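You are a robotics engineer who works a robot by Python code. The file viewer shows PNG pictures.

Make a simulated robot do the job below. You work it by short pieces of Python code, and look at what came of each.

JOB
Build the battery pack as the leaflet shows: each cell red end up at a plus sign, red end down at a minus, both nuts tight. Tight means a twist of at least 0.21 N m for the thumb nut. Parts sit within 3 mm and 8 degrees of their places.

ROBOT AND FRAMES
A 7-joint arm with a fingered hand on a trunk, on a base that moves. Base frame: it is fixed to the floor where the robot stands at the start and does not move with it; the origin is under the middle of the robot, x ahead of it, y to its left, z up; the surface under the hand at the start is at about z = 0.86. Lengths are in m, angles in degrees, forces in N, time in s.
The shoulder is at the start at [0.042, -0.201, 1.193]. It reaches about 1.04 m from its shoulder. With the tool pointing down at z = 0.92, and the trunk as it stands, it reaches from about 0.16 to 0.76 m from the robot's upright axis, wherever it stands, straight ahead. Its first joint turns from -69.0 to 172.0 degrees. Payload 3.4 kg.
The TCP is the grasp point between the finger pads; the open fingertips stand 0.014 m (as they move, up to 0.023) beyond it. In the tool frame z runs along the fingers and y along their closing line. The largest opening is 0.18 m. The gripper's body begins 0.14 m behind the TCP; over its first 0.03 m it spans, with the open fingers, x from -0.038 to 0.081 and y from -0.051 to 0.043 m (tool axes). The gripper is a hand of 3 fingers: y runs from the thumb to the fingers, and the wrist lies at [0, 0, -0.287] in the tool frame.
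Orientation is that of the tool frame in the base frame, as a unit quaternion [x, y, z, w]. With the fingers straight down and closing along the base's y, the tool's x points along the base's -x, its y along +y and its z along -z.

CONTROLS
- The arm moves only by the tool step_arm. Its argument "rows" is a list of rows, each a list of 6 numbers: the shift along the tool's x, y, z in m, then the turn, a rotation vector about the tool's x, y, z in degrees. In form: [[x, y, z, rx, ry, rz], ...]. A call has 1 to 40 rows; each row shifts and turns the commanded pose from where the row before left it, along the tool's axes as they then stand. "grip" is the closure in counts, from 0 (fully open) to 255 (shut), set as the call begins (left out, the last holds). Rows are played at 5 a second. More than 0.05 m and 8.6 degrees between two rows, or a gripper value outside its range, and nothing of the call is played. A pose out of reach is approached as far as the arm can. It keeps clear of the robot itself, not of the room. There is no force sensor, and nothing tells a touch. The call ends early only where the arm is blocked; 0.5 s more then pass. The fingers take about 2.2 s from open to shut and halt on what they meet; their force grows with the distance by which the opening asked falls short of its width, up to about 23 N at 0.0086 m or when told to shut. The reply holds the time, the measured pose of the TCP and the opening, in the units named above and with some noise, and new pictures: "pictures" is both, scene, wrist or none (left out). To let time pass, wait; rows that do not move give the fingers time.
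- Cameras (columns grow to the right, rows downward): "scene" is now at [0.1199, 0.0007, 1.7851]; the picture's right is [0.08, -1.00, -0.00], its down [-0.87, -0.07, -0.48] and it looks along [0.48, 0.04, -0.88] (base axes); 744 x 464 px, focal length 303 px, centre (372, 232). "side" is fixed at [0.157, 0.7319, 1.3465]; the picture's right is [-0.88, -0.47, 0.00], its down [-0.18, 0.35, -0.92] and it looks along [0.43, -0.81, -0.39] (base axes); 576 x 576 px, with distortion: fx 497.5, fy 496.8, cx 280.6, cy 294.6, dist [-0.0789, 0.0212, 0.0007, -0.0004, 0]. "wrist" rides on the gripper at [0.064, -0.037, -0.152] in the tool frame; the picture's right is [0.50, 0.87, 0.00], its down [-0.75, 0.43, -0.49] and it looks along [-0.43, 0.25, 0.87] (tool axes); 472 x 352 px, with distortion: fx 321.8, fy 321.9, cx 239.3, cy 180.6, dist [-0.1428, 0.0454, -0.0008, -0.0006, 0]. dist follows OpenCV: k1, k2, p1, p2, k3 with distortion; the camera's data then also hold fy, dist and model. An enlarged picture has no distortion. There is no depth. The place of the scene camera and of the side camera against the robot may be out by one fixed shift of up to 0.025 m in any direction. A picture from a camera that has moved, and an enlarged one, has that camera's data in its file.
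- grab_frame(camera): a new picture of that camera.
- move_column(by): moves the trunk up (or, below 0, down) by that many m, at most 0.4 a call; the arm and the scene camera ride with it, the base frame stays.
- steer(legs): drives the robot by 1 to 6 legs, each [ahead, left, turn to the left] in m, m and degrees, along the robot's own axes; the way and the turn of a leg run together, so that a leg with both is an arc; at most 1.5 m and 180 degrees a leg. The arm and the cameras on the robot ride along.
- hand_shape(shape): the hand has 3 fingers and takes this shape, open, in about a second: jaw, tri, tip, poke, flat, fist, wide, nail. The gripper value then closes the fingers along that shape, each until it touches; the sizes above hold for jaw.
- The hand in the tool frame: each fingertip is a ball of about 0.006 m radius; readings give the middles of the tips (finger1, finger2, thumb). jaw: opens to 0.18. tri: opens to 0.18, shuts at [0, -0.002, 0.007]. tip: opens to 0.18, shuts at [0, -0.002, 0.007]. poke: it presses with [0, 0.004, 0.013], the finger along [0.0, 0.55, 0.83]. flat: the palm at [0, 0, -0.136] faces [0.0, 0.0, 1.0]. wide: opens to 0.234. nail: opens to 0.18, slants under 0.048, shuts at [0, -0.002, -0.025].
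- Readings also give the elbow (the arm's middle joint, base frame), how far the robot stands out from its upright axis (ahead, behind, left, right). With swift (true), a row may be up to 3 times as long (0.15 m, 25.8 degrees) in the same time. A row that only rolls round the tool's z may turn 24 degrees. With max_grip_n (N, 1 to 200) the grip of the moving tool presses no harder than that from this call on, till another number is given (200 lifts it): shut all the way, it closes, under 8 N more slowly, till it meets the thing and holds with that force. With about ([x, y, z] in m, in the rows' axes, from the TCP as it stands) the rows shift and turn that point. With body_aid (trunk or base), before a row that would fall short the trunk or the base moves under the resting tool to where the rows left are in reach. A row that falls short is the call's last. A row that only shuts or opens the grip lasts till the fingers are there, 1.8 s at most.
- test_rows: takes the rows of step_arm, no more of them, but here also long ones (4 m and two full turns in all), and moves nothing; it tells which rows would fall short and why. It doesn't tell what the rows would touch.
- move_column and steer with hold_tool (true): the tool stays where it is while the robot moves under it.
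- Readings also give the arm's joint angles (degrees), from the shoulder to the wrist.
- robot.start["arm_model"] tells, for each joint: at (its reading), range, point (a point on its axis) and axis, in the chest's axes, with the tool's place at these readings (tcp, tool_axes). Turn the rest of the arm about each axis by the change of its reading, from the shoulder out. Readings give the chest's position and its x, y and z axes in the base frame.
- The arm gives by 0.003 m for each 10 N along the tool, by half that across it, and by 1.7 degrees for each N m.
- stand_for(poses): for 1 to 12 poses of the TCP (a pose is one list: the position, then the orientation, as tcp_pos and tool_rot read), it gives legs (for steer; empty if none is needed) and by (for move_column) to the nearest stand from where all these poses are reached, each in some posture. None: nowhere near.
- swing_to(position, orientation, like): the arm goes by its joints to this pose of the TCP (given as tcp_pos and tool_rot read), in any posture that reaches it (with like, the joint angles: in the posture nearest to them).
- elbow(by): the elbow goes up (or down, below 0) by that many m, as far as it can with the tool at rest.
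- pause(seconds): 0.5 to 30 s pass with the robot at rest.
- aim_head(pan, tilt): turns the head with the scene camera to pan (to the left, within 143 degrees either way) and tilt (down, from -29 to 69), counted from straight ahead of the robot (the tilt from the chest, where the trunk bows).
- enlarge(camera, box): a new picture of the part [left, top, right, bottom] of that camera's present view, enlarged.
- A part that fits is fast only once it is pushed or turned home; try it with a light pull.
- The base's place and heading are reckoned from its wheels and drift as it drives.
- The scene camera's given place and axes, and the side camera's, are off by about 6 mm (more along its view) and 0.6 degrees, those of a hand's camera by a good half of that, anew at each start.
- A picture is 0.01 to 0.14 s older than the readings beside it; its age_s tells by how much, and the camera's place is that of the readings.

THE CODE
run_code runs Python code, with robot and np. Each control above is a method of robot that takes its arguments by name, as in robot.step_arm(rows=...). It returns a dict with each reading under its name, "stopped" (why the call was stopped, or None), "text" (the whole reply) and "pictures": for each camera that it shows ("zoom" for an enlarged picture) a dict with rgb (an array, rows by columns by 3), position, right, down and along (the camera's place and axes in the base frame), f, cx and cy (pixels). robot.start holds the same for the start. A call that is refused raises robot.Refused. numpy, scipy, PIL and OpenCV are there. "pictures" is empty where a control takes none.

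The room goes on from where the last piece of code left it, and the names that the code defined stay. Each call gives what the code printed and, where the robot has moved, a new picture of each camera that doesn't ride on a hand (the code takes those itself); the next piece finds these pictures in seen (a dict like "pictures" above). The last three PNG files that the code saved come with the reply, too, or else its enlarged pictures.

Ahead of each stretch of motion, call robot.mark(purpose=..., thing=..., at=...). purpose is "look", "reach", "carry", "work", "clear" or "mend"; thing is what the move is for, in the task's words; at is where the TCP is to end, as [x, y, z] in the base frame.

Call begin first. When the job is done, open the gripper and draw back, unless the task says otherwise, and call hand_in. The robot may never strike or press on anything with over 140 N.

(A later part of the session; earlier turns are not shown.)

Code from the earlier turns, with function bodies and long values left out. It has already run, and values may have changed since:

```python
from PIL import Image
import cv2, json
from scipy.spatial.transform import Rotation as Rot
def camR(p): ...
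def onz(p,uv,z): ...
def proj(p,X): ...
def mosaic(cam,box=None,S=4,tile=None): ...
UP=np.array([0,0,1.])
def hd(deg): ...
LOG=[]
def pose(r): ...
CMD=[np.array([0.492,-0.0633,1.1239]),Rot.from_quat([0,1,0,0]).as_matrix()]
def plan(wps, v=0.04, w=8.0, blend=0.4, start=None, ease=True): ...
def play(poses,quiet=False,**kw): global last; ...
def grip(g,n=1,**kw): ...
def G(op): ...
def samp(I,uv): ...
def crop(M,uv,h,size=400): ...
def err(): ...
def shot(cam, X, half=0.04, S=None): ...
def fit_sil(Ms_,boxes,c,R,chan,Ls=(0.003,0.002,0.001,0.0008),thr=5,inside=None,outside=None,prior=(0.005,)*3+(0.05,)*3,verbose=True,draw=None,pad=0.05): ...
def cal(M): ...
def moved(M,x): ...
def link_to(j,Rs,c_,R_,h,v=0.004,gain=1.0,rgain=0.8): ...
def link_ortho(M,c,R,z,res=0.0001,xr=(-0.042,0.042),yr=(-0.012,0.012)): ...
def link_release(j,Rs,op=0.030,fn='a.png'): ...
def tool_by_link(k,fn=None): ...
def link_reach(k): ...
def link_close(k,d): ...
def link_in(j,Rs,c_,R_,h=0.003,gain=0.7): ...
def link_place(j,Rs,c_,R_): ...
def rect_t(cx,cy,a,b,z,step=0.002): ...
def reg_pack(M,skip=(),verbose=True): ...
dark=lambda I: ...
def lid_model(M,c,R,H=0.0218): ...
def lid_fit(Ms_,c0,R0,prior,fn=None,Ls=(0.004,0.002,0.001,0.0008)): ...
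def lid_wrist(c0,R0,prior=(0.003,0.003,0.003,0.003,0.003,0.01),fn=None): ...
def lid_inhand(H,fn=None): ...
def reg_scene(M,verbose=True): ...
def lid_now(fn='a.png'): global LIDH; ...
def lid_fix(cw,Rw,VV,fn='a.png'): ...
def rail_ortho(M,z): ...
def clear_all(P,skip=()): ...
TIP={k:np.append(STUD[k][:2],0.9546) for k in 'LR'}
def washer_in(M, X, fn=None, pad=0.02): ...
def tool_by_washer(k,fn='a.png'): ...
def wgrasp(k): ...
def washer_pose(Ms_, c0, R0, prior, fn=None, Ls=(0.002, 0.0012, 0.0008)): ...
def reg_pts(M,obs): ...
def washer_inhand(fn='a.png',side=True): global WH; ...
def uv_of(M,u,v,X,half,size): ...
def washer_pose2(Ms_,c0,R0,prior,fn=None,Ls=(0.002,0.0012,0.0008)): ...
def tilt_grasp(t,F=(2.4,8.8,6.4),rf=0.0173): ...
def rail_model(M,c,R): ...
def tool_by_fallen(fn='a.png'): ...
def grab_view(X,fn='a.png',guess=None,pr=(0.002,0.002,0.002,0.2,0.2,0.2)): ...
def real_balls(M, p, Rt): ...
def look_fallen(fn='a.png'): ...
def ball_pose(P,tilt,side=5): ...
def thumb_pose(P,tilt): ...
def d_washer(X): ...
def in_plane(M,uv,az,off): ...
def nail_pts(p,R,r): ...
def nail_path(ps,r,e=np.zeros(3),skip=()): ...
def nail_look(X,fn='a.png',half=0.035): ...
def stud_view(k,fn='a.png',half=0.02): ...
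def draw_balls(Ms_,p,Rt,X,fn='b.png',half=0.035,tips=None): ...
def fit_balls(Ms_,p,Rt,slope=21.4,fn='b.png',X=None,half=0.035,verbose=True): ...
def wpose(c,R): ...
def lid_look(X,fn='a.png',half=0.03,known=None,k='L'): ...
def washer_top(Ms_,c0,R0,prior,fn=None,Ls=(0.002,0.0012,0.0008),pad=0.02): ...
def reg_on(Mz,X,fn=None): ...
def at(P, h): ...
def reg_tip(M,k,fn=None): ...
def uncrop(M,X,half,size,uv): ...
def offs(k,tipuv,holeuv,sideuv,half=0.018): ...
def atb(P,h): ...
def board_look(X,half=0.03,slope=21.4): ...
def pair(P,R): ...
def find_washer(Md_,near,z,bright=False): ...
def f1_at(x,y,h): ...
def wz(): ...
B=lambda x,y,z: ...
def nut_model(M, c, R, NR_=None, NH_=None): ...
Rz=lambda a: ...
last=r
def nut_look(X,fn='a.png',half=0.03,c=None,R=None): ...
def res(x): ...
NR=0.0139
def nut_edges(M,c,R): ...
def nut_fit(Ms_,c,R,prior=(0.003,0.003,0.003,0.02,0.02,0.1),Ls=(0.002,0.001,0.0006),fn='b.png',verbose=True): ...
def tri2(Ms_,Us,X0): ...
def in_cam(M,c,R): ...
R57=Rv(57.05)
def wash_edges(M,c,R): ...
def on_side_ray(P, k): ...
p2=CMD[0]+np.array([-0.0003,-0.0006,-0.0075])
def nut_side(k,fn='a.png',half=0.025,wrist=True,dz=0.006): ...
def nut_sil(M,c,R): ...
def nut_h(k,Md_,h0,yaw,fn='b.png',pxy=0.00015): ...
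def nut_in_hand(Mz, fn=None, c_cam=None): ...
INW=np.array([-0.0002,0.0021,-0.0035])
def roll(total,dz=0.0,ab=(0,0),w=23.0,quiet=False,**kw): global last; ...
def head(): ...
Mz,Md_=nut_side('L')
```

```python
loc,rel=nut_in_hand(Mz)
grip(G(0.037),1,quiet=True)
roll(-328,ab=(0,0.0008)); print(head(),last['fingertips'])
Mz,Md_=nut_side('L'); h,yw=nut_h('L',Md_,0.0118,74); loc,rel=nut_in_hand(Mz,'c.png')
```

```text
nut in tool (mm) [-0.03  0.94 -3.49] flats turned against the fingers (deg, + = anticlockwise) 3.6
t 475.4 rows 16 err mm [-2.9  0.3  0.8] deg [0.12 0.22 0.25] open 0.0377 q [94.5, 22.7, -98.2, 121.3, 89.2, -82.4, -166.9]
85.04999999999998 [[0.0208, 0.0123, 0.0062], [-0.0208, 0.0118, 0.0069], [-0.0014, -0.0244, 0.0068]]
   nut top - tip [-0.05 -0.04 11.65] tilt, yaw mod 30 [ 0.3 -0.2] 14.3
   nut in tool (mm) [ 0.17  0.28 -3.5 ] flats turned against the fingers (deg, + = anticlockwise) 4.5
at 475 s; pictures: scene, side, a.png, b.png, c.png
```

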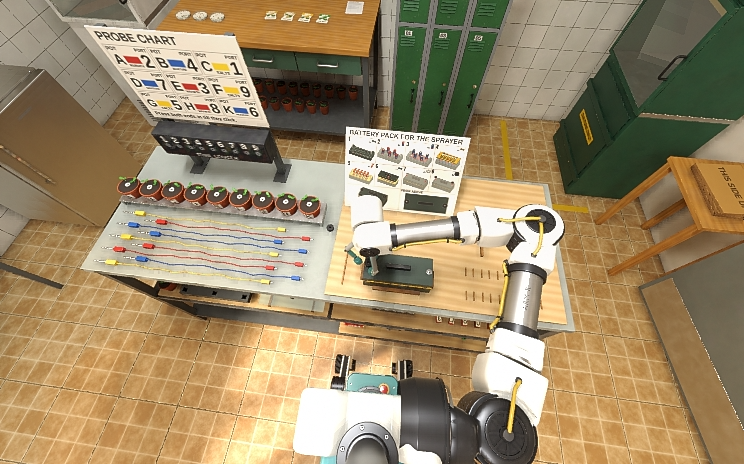

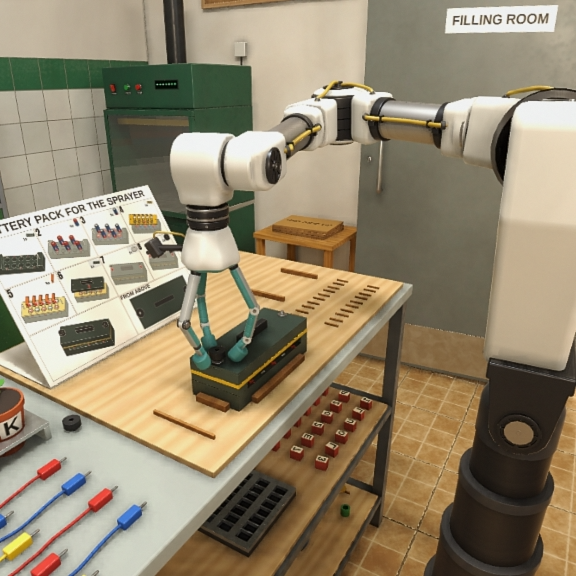

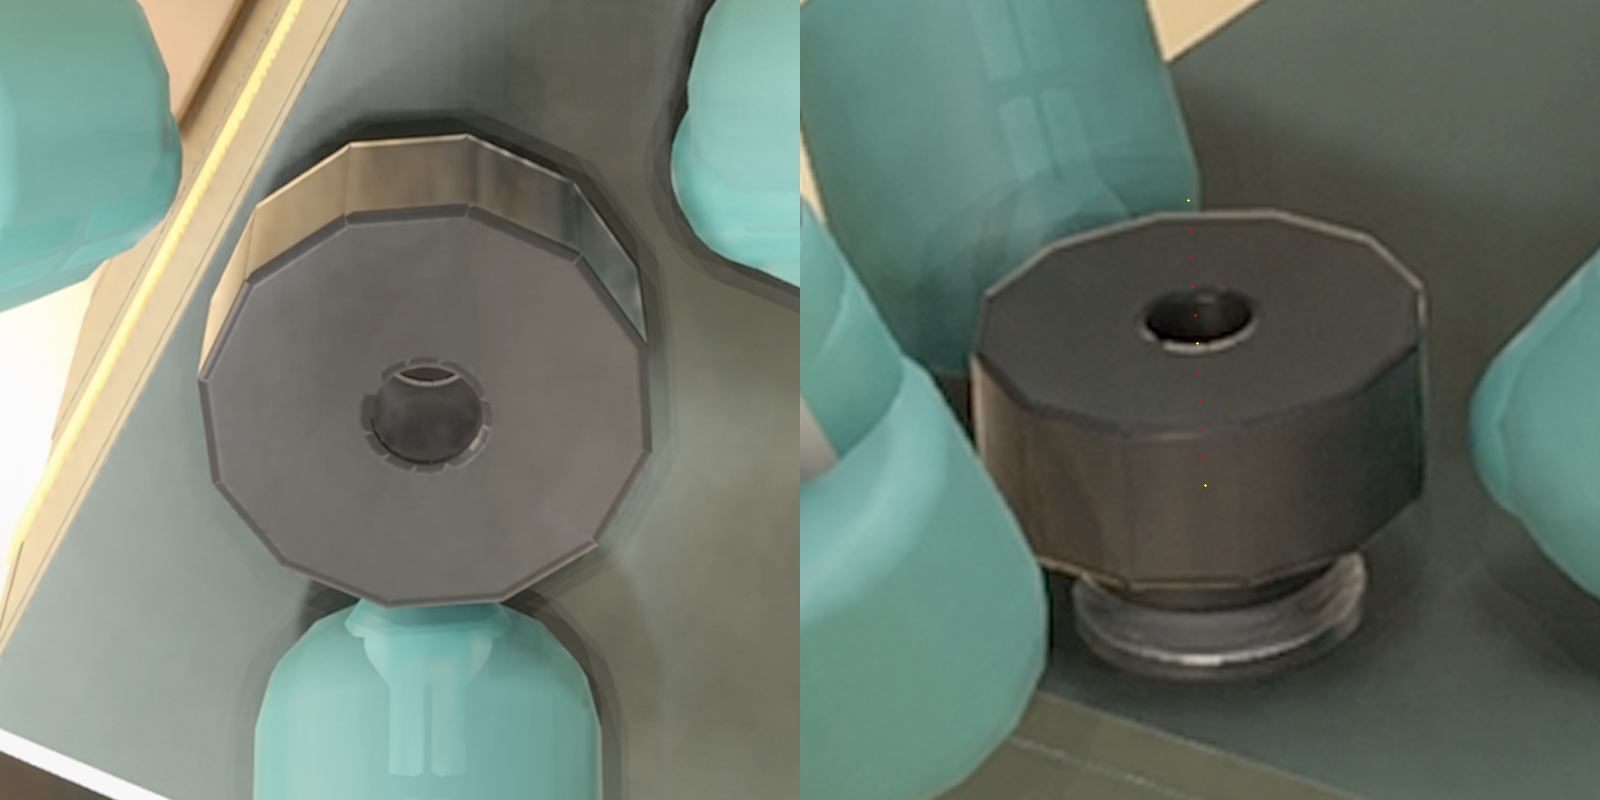

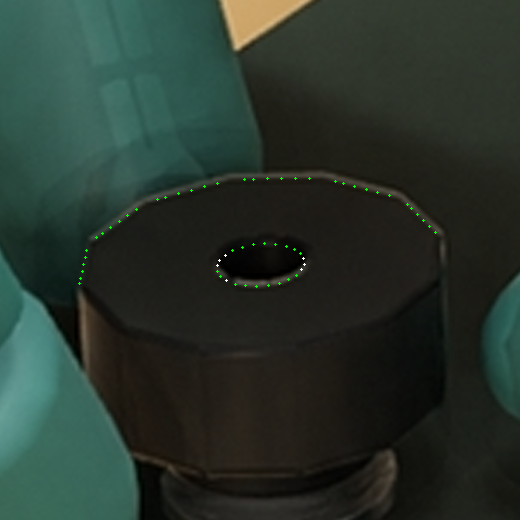

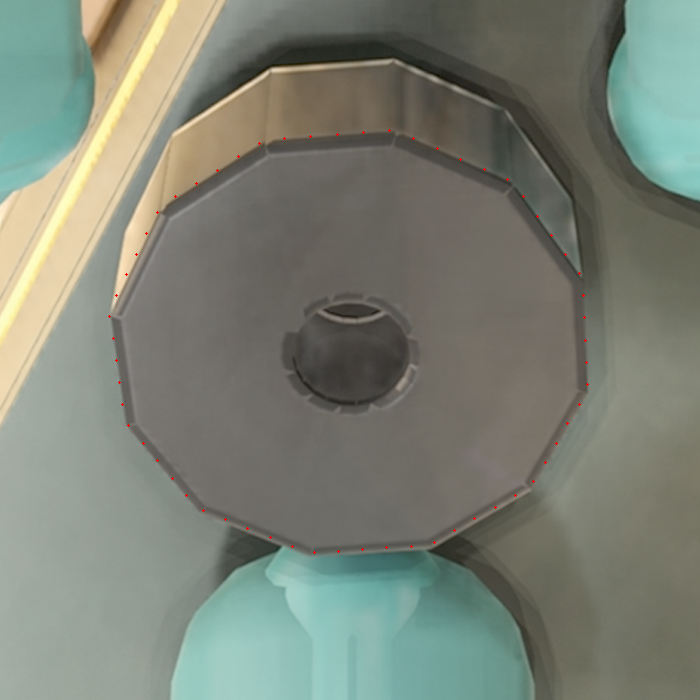

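```python
def stroke(k,h,ang=330,back=330,force=8,ab=(0,0.0004)):
    grip(G(0.016),1,quiet=True,max_grip_n=force)
    Mz=cal(mosaic('wrist',[185,120,295,235],6)); nut_in_hand(Mz)
    roll(ang,dz=0.001*ang/360,ab=ab,w=22)
    Mz=cal(mosaic('wrist',[185,120,295,235],6)); nut_in_hand(Mz)
    grip(G(0.037),1,quiet=True)
    roll(-back,ab=ab,quiet=True)
    Mz,Md_=nut_side(k); h2,yw=nut_h(k,Md_,h-0.001*ang/360,head()+15); nut_in_hand(Mz); print('sank mm',round((h-h2)*1000,2),'head',head()); return h2
robot.mark(purpose='work',thing='thumb nut',at=(CMD[0]-[0,0,0.0018]).tolist())
h=stroke('L',h)
if h>0.0103 and h<0.0111: h=stroke('L',h)
```

```text
nut in tool (mm) [ 0.71  0.63 -3.5 ] flats turned against the fingers (deg, + = anticlockwise) 4.7
t 480.3 rows 16 err mm [-2.8 -0.8 -0.3] deg [0.17 0.27 0.24] open 0.0272 q [93.8, 22.9, -97.1, 121.6, 88.9, -83.4, 163.2]
   nut in tool (mm) [ 1.01  0.41 -3.49] flats turned against the fingers (deg, + = anticlockwise) 7.5
   nut top - tip [-0.02 -0.02 10.75] tilt, yaw mod 30 [ 0.1 -0.3] 16.4
   nut in tool (mm) [ 0.33  1.21 -3.5 ] flats turned against the fingers (deg, + = anticlockwise) 7.4
sank mm 0.9 head 85.04999999999998
   nut in tool (mm) [ 0.23  0.82 -3.5 ] flats turned against the fingers (deg, + = anticlockwise) 11.5
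t 490.3 rows 16 err mm [-4.4 -1.5 -2.2] deg [0.45 0.1  0.13] open 0.0243 q [93.2, 23.1, -97.3, 121.8, 88.2, -83.2, 163.5]
   nut in tool (mm) [ 0.04  1.03 -3.49] flats turned against the fingers (deg, + = anticlockwise) 8.7
   nut top - tip [-0.   -0.    9.87] tilt, yaw mod 30 [ 0.2 -0.4] 16.4
   nut in tool (mm) [ 1.24  1.16 -3.51] flats turned against the fingers (deg, + = anticlockwise) 8.7
sank mm 0.87 head 85.04999999999998
at 495 s; pictures: scene, side, a.png, b.png
```

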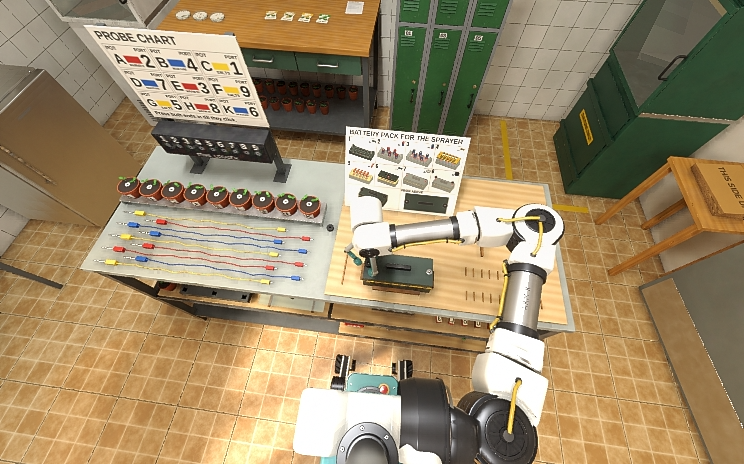

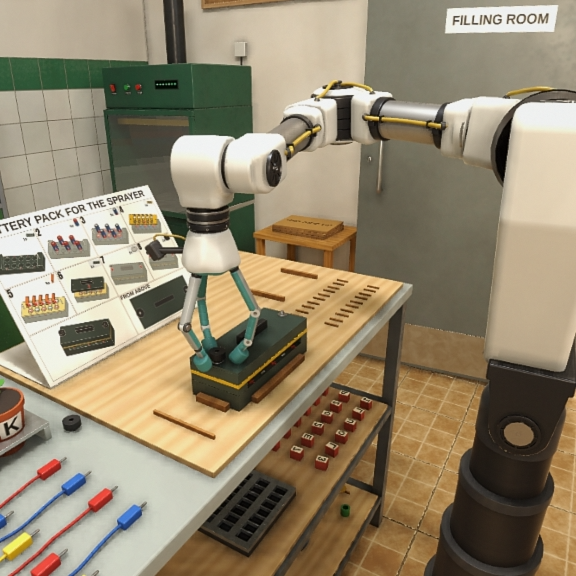

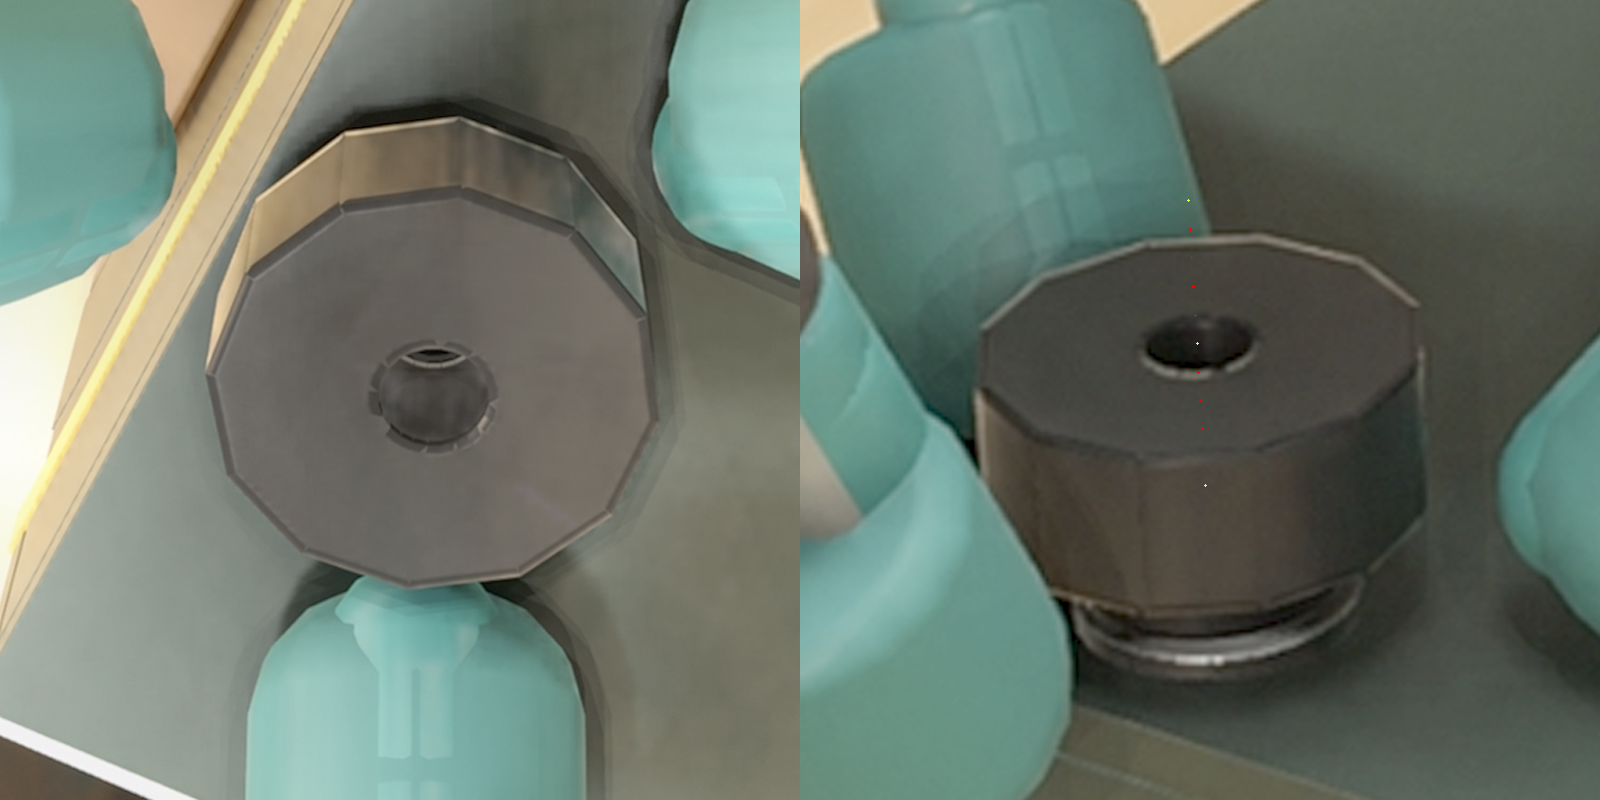

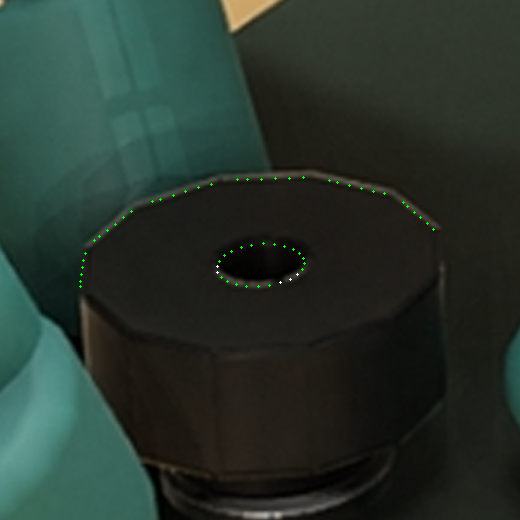

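```python
def roll2(total,shift=np.zeros(3),ab=(0,0.0004),w=23.0,quiet=False,**kw):
    n=int(np.ceil(abs(total)/w+(1 if abs(total)>60 else 0))); st=np.ones(n)
    if abs(total)>60: st[0]=st[-1]=0.5
    s=np.cumsum(st)/st.sum(); ab3=np.array([ab[0],ab[1],0.0]); A=CMD[0]+CMD[1]@ab3
    ps=[]
    for t in s: R=CMD[1]@Rz(total*t); ps.append((A+np.array(shift)*t-R@ab3,R))
    return play(ps,quiet=quiet,**kw)
def wpic(): return cal(mosaic('wrist',[185,120,295,235],6))
def stroke(k,h,ang=330,force=8,fix=np.zeros(3)):
    grip(G(0.016),1,quiet=True,max_grip_n=force)
    _,r0=nut_in_hand(wpic())
    roll2(ang,[0,0,-0.001*ang/360],w=22)
    _,r1=nut_in_hand(wpic())
    grip(G(0.037),1,quiet=True)
    _,r2=nut_in_hand(wpic())
    q7=last['joint angles'][6]; back=r2+30*np.floor((q7+169-r2)/30)
    roll2(-back,fix,quiet=True)
    Mz,Md_=nut_side(k); h2,yw=nut_h(k,Md_,h-0.001*ang/360,head()+15); loc,rel=nut_in_hand(Mz); print('sank mm',round((h-h2)*1000,2),'head',head(),'q7',last['joint angles'][6]); return h2,loc
fix=CMD[1]@np.array([0.0007,0.0004,0]); print(fix)
robot.mark(purpose='work',thing='thumb nut',at=(CMD[0]-[0,0,0.0009]).tolist())
h,loc=stroke('L',h,fix=fix)
```

```text
[ 0.0007 -0.0005  0.    ]
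   nut in tool (mm) [ 0.37  0.9  -3.5 ] flats turned against the fingers (deg, + = anticlockwise) 8.7
t 500.6 rows 16 tcp [0.5473 0.1719 0.9587] err mm [-3.5 -1.2 -2.6] deg [0.4  0.32 0.24] open 0.0254 q [92.9, 23.0, -97.4, 121.5, 88.0, -83.2, 163.1]
   nut in tool (mm) [-0.76  1.32 -3.49] flats turned against the fingers (deg, + = anticlockwise) 8.5
   nut in tool (mm) [-0.48  1.19 -3.49] flats turned against the fingers (deg, + = anticlockwise) 9.2
   nut top - tip [0.05 0.04 8.96] tilt, yaw mod 30 [ 0.3 -0.3] 17.5
   nut in tool (mm) [-2.71  1.38 -3.48] flats turned against the fingers (deg, + = anticlockwise) 0.0
sank mm 0.92 head 64.28365917326292 q7 -146.6
at 505 s; pictures: scene, side, a.png, b.png
```

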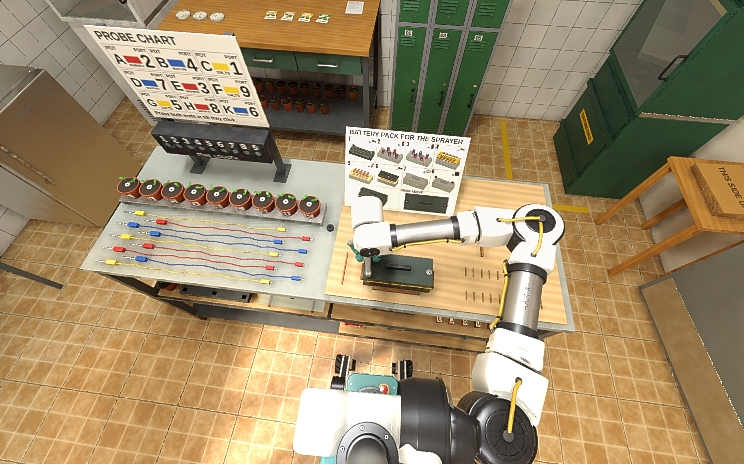

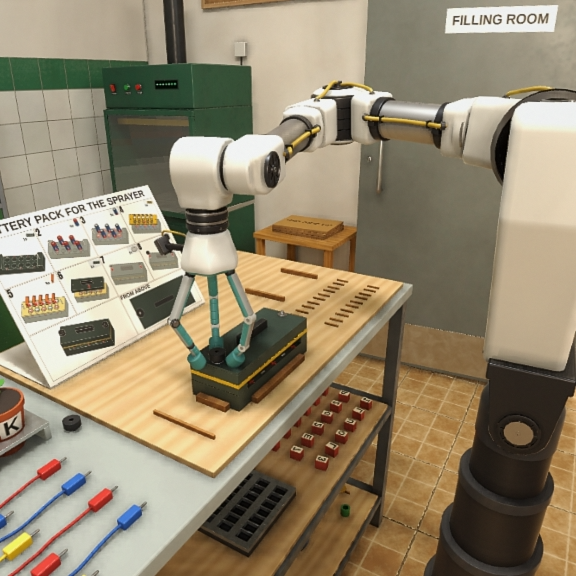

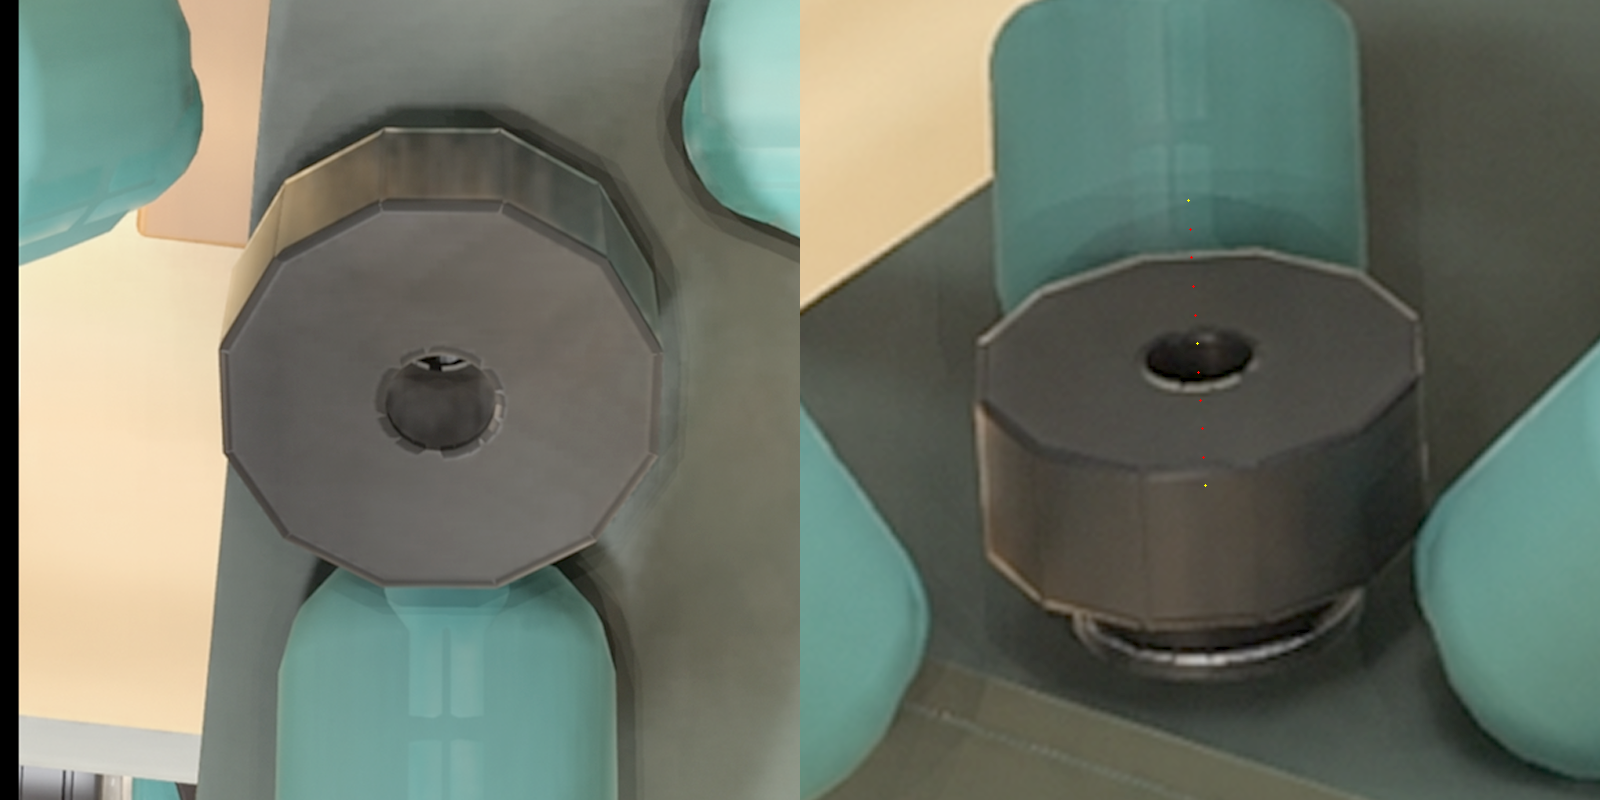

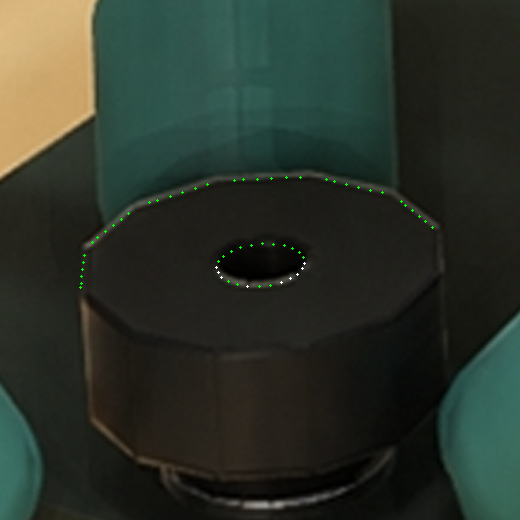

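```python
cn=TIP['L']+[0,0,h]
def hand_vs_nut(k,h,fn='b.png'):
    cn=TIP[k]+[0,0,h]; Mz=cal(mosaic('wrist',[150,95,330,275],4)); Md_=cal(shot('side',cn,0.05))
    loc,rel=nut_in_hand(Mz); o,Rc=Mz['tool_in_cam']; p=Mz['position']+camR(Mz)@o; Rt=camR(Mz)@Rc
    u=proj(Mz,p+Rt@loc)[0]; Y=onz(Mz,u,cn[2]); M2=dict(Mz); M2['position']=Mz['position']+(cn-Y)
    Bb=fit_balls([M2,Md_],CMD[0],CMD[1],slope=48,X=cn,half=0.04,fn=fn)
    print('   wrist shift',np.round((cn-Y)*1000,1),'balls - nut top',np.round((Bb.mean(0)-cn)*1000,1),np.round((Bb[:,2]-cn[2])*1000,1),'tool(cam) - nut top',np.round((p-Y)*1000,1),'CMD - nut top',np.round((CMD[0]-cn)*1000,1),'reading - nut top',np.round((pose(last)[0]-cn)*1000,1)); return Bb.mean(0)-cn
dd=hand_vs_nut('L',h)
```

```text
nut in tool (mm) [-2.72  1.29 -3.48] flats turned against the fingers (deg, + = anticlockwise) 0.1
   balls n [[26, 0], [6, 18], [26, 18]] common shift [ 1.   0.6 -0.8] each [[1.3, 0.2, -0.8], [0.6, 0.7, -0.3], [1.1, 0.9, -1.2]]
   wrist shift [-1.3  2.2  0. ] balls - nut top [ 2.5  0.3 -9.9] [ -9.5  -9.8 -10.6] tool(cam) - nut top [ 2.  -0.  -5.2] CMD - nut top [ 1.5 -0.3 -2.3] reading - nut top [-0.3 -1.8 -5.4]
at 505 s; pictures: b.png
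```

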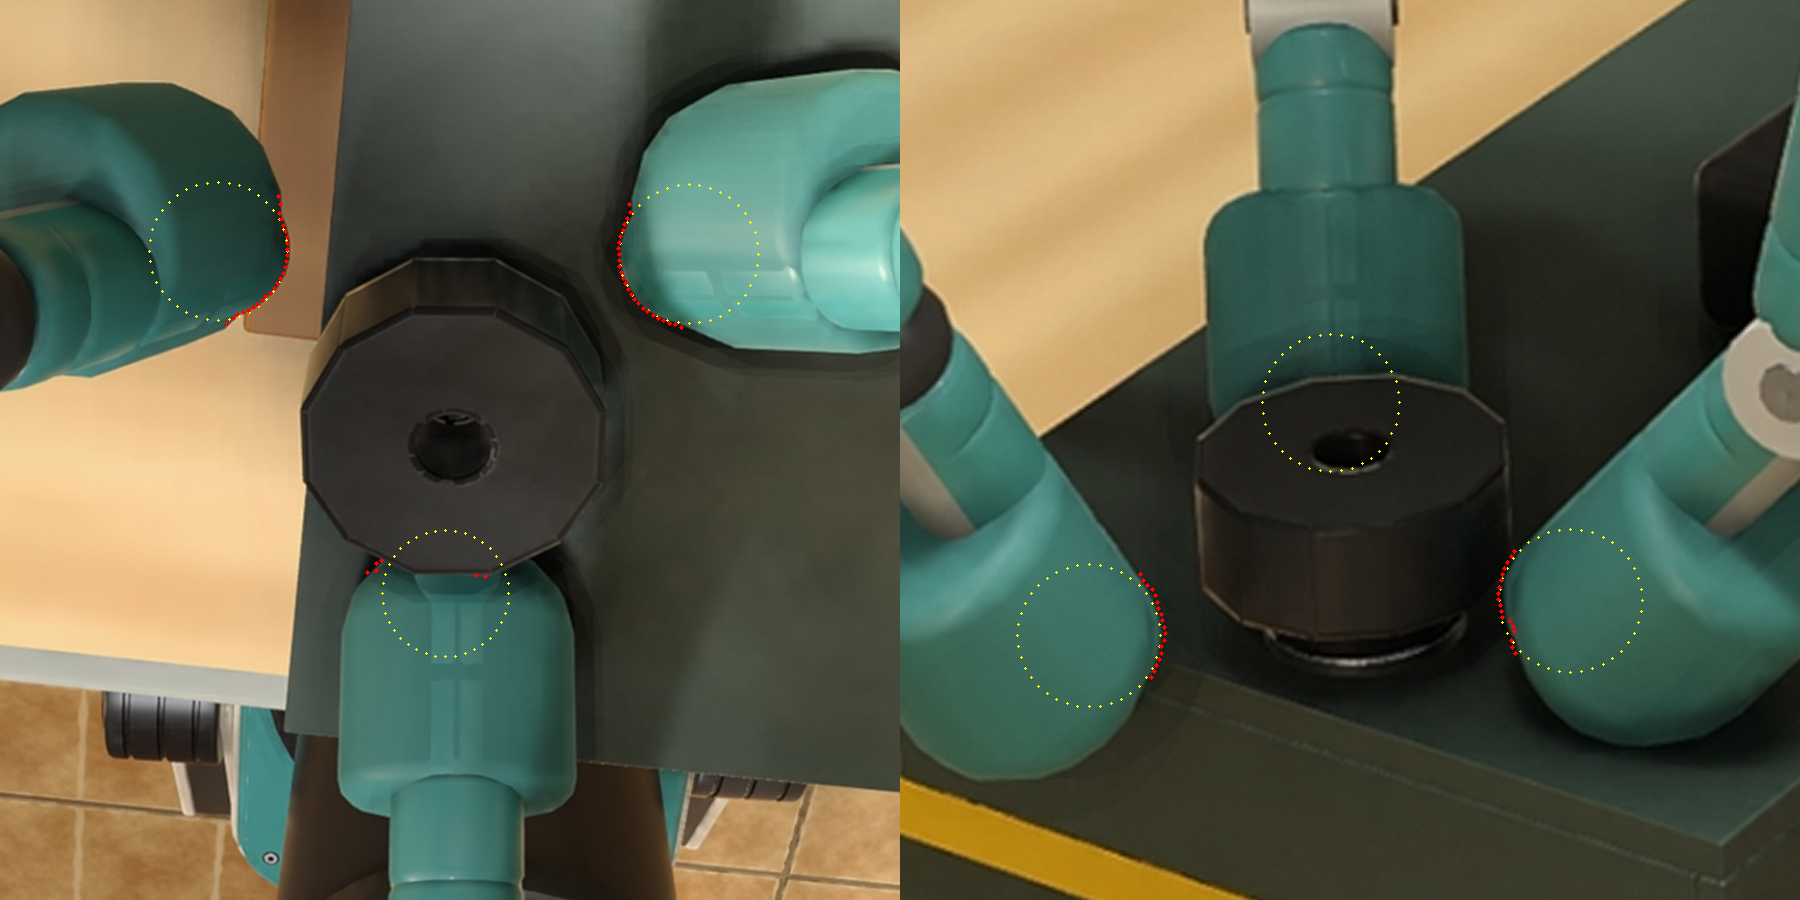

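```python
p2=CMD[0]+np.array([-0.002,-0.0002,0.0032])
robot.mark(purpose='work',thing='thumb nut',at=p2.tolist())
play(plan([(p2,CMD[1])],v=0.003,ease=False))
dd=hand_vs_nut('L',h)
```

```text
t 506.2 rows 2 tcp [0.5469 0.172  0.9616] err mm [-2.9 -0.5 -2.9] deg [0.1  0.45 0.17] open 0.0371 q [95.0, 22.8, -99.0, 121.6, 89.4, -81.7, -145.9]
   nut in tool (mm) [ 2.06 -0.85 -3.52] flats turned against the fingers (deg, + = anticlockwise) -0.7
   balls n [[26, 0], [23, 18], [26, 18]] common shift [-0.2  0.6 -0.8] each [[-0.3, 0.5, -0.7], [-0.3, 0.2, -0.4], [-0.1, 1.2, -1.2]]
   wrist shift [-2.1 -0.2  0. ] balls - nut top [-0.7  0.2 -6.8] [-6.2 -6.7 -7.4] tool(cam) - nut top [-1.8  0.2 -2.6] CMD - nut top [-0.5 -0.5  0.9] reading - nut top [-3.4 -1.  -2. ]
at 506 s; pictures: scene, side, b.png
```

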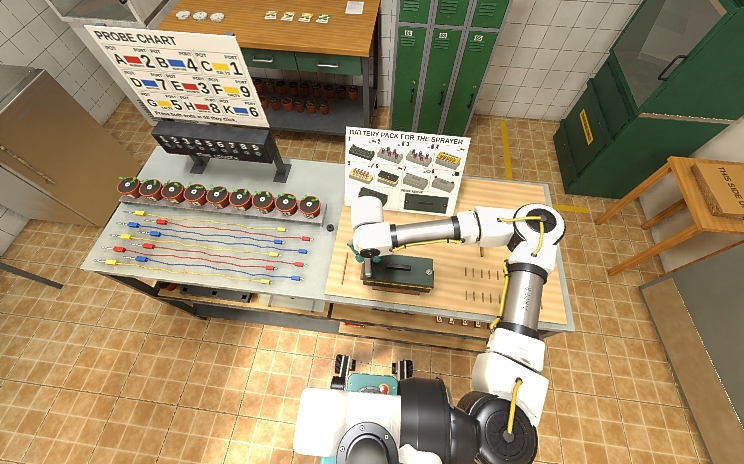

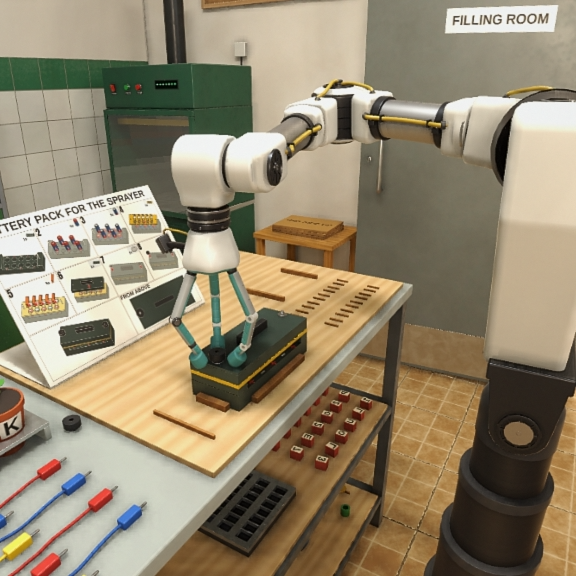

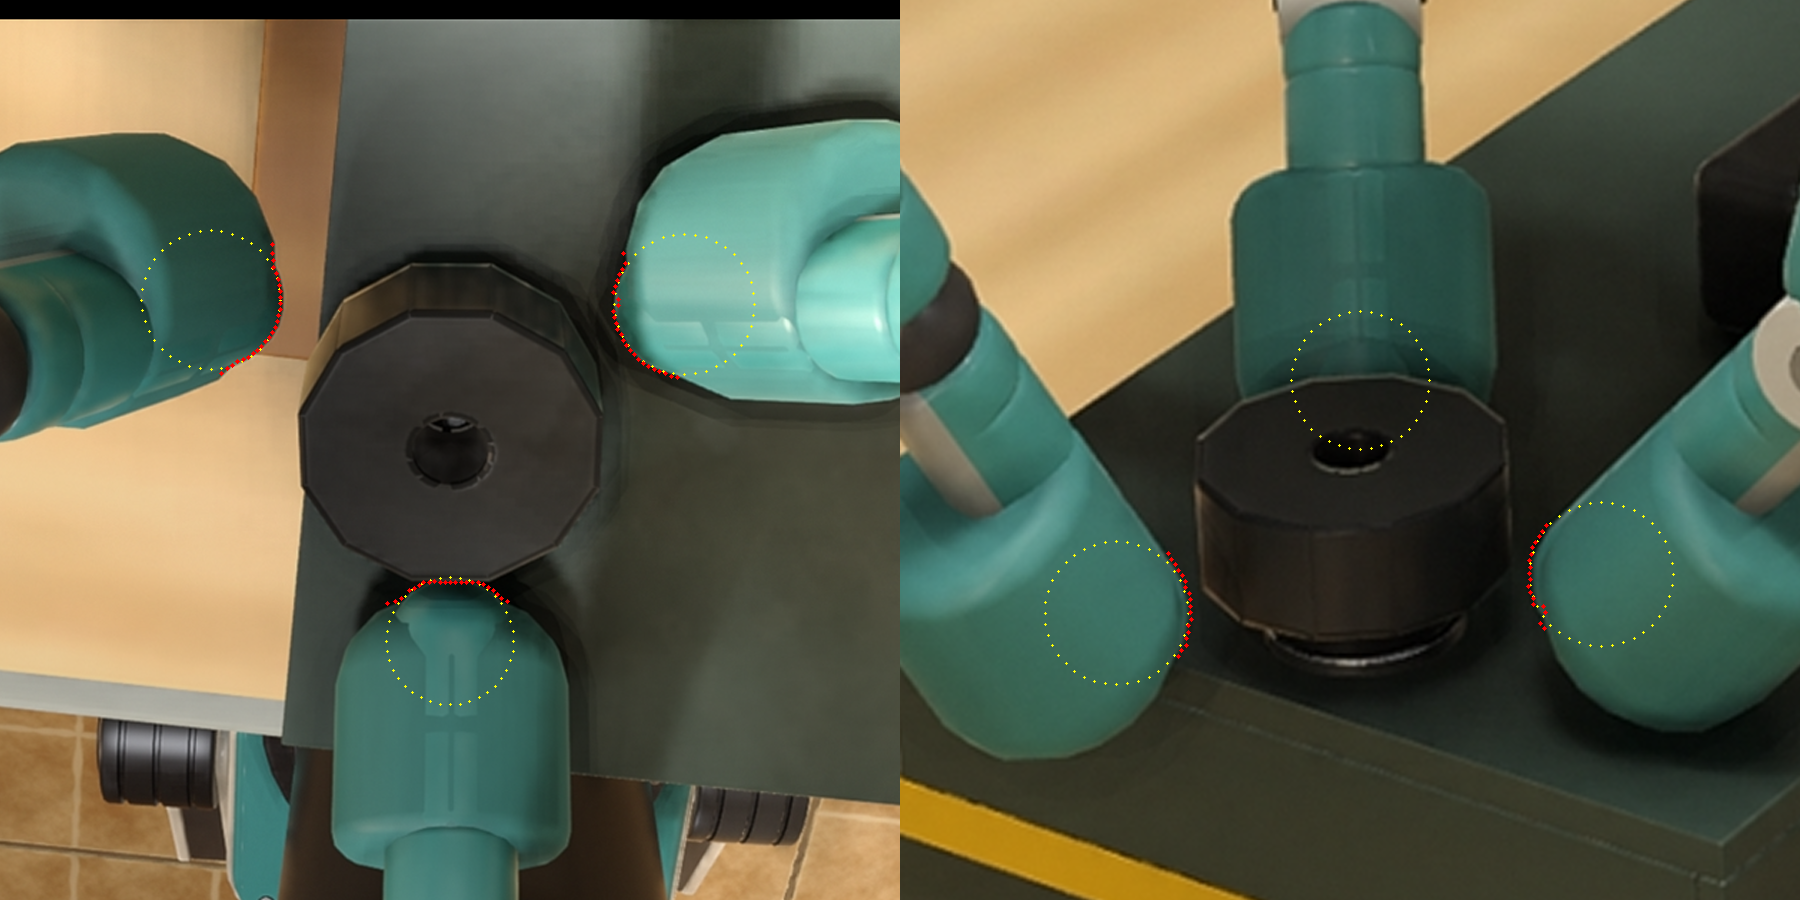

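```python
def check(k,fn='a.png',hh=None):
    Mz,Md_=nut_side(k,fn); loc,rel=nut_in_hand(Mz); p,R=pose(last)
    print('   head',round(head(),1),'q7',last['joint angles'][6],'twist err',np.round(np.degrees(Rot.from_matrix(R@CMD[1].T).as_rotvec())[2],2),'tips',last['fingertips'])
    return Mz,Md_,rel
grip(255,1,max_grip_n=200)
Mz,Md_,rel=check('L','b.png')
roll2(120,[0,0,-0.0003],w=15)
Mz,Md_,rel=check('L'); h2,yw=nut_h('L',Md_,h-0.0003,head()+15,fn=None)
```

```text
t 507.4 rows 1 tcp [0.547  0.1719 0.9611] err mm [-2.8 -0.6 -3.4] deg [0.08 0.34 0.17] open 0.0232 q [95.0, 22.8, -99.1, 121.6, 89.4, -81.7, -145.9]
   nut in tool (mm) [ 1.91 -0.94 -3.52] flats turned against the fingers (deg, + = anticlockwise) -0.1
   head 64.3 q7 -145.9 twist err 0.17 tips [[0.014, 0.0092, 0.0074], [-0.013, 0.0073, 0.0074], [0.0003, -0.0173, 0.0071]]
t 509.8 rows 9 tcp [0.547  0.172  0.9605] err mm [-2.9  0.2 -3.7] deg [0.33 0.1  0.05] open 0.0231 q [96.0, 23.2, -98.7, 122.4, 89.9, -81.6, -25.6]
   nut in tool (mm) [ 1.54 -0.8  -3.53] flats turned against the fingers (deg, + = anticlockwise) 3.4
   head 304.3 q7 -25.6 twist err 0.05 tips [[0.0142, 0.0094, 0.0072], [-0.013, 0.0073, 0.0074], [0.0002, -0.0169, 0.0056]]
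   nut top - tip [-0.18 -0.13  8.73] tilt, yaw mod 30 [-0.   0.3] 21.1
at 510 s; pictures: scene, side, b.png, a.png
```

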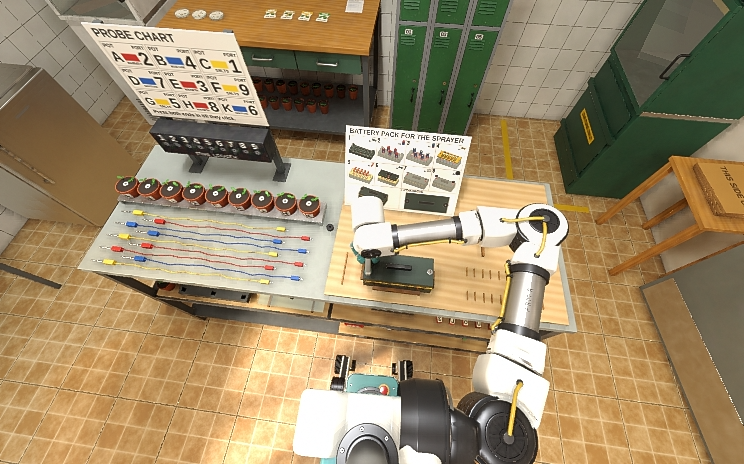

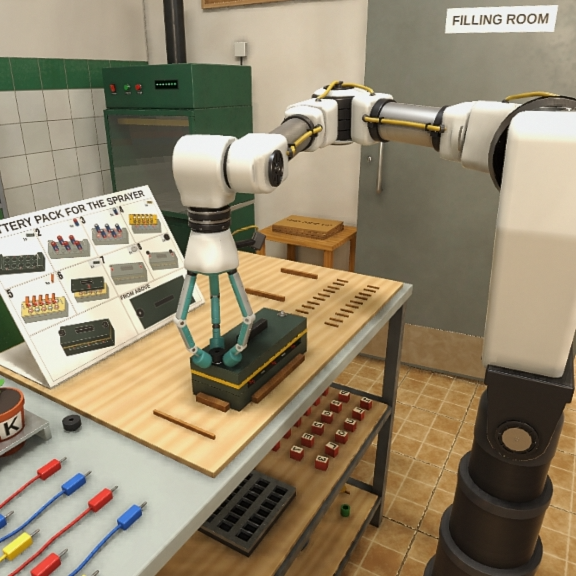

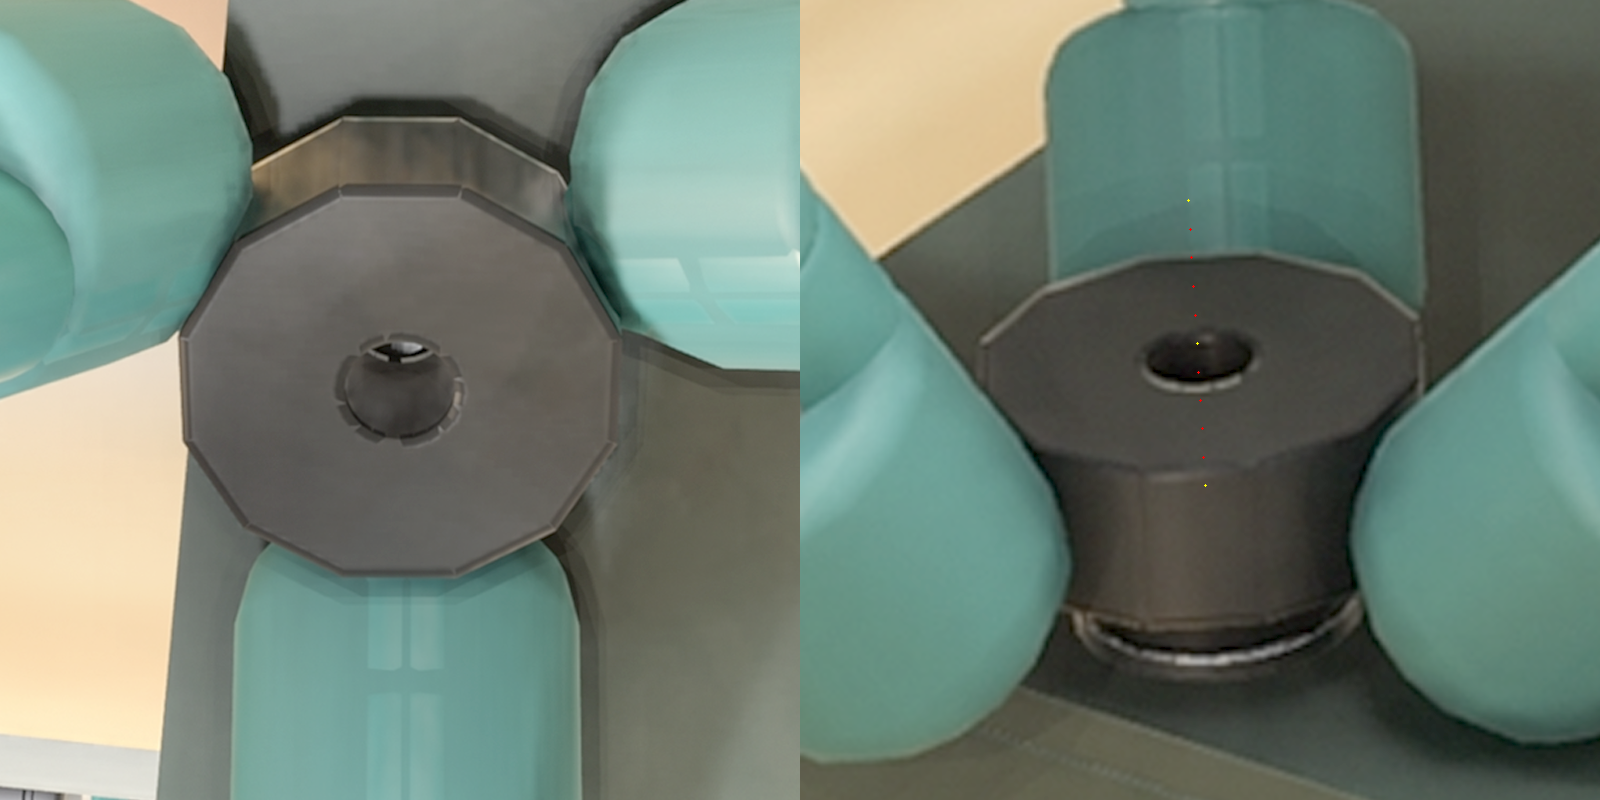

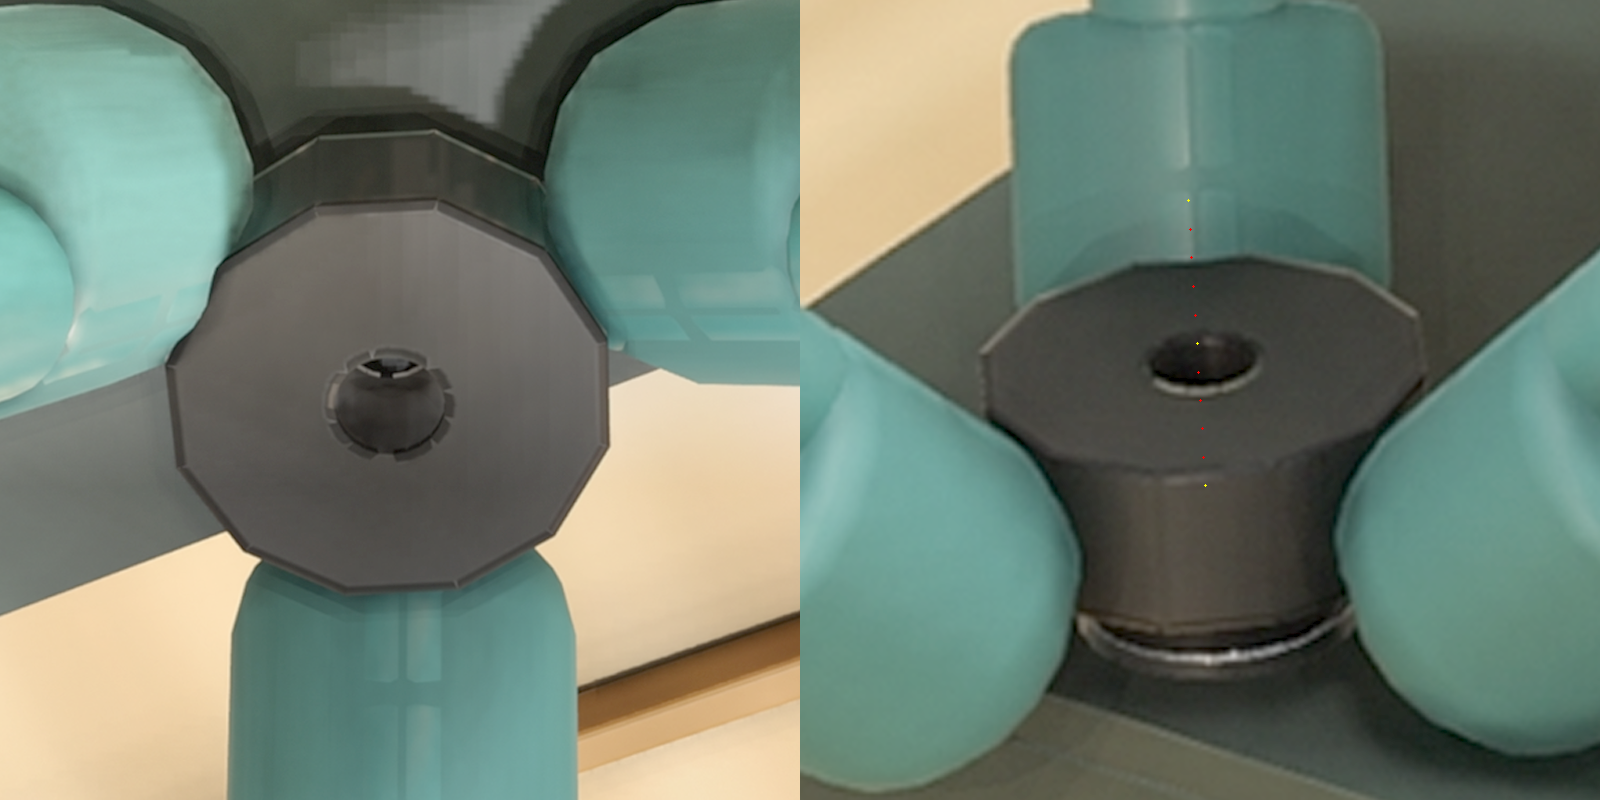

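```python
h=h2
roll2(60,[0,0,-0.0001],w=12)
Mz,Md_,rel=check('L')
```

```text
t 511.4 rows 5 tcp [0.5487 0.1712 0.9604] err mm [-0.8 -0.6 -3.7] deg [ 0.34 -0.08 -0.05] open 0.023 q [96.1, 23.2, -98.9, 122.6, 89.7, -81.6, 34.7]
   nut in tool (mm) [ 1.75 -0.68 -3.51] flats turned against the fingers (deg, + = anticlockwise) 3.5
   head 244.3 q7 34.7 twist err -0.05 tips [[0.0142, 0.0094, 0.0072], [-0.013, 0.0073, 0.0074], [0.0002, -0.0169, 0.0056]]
at 511 s; pictures: scene, side, a.png
```

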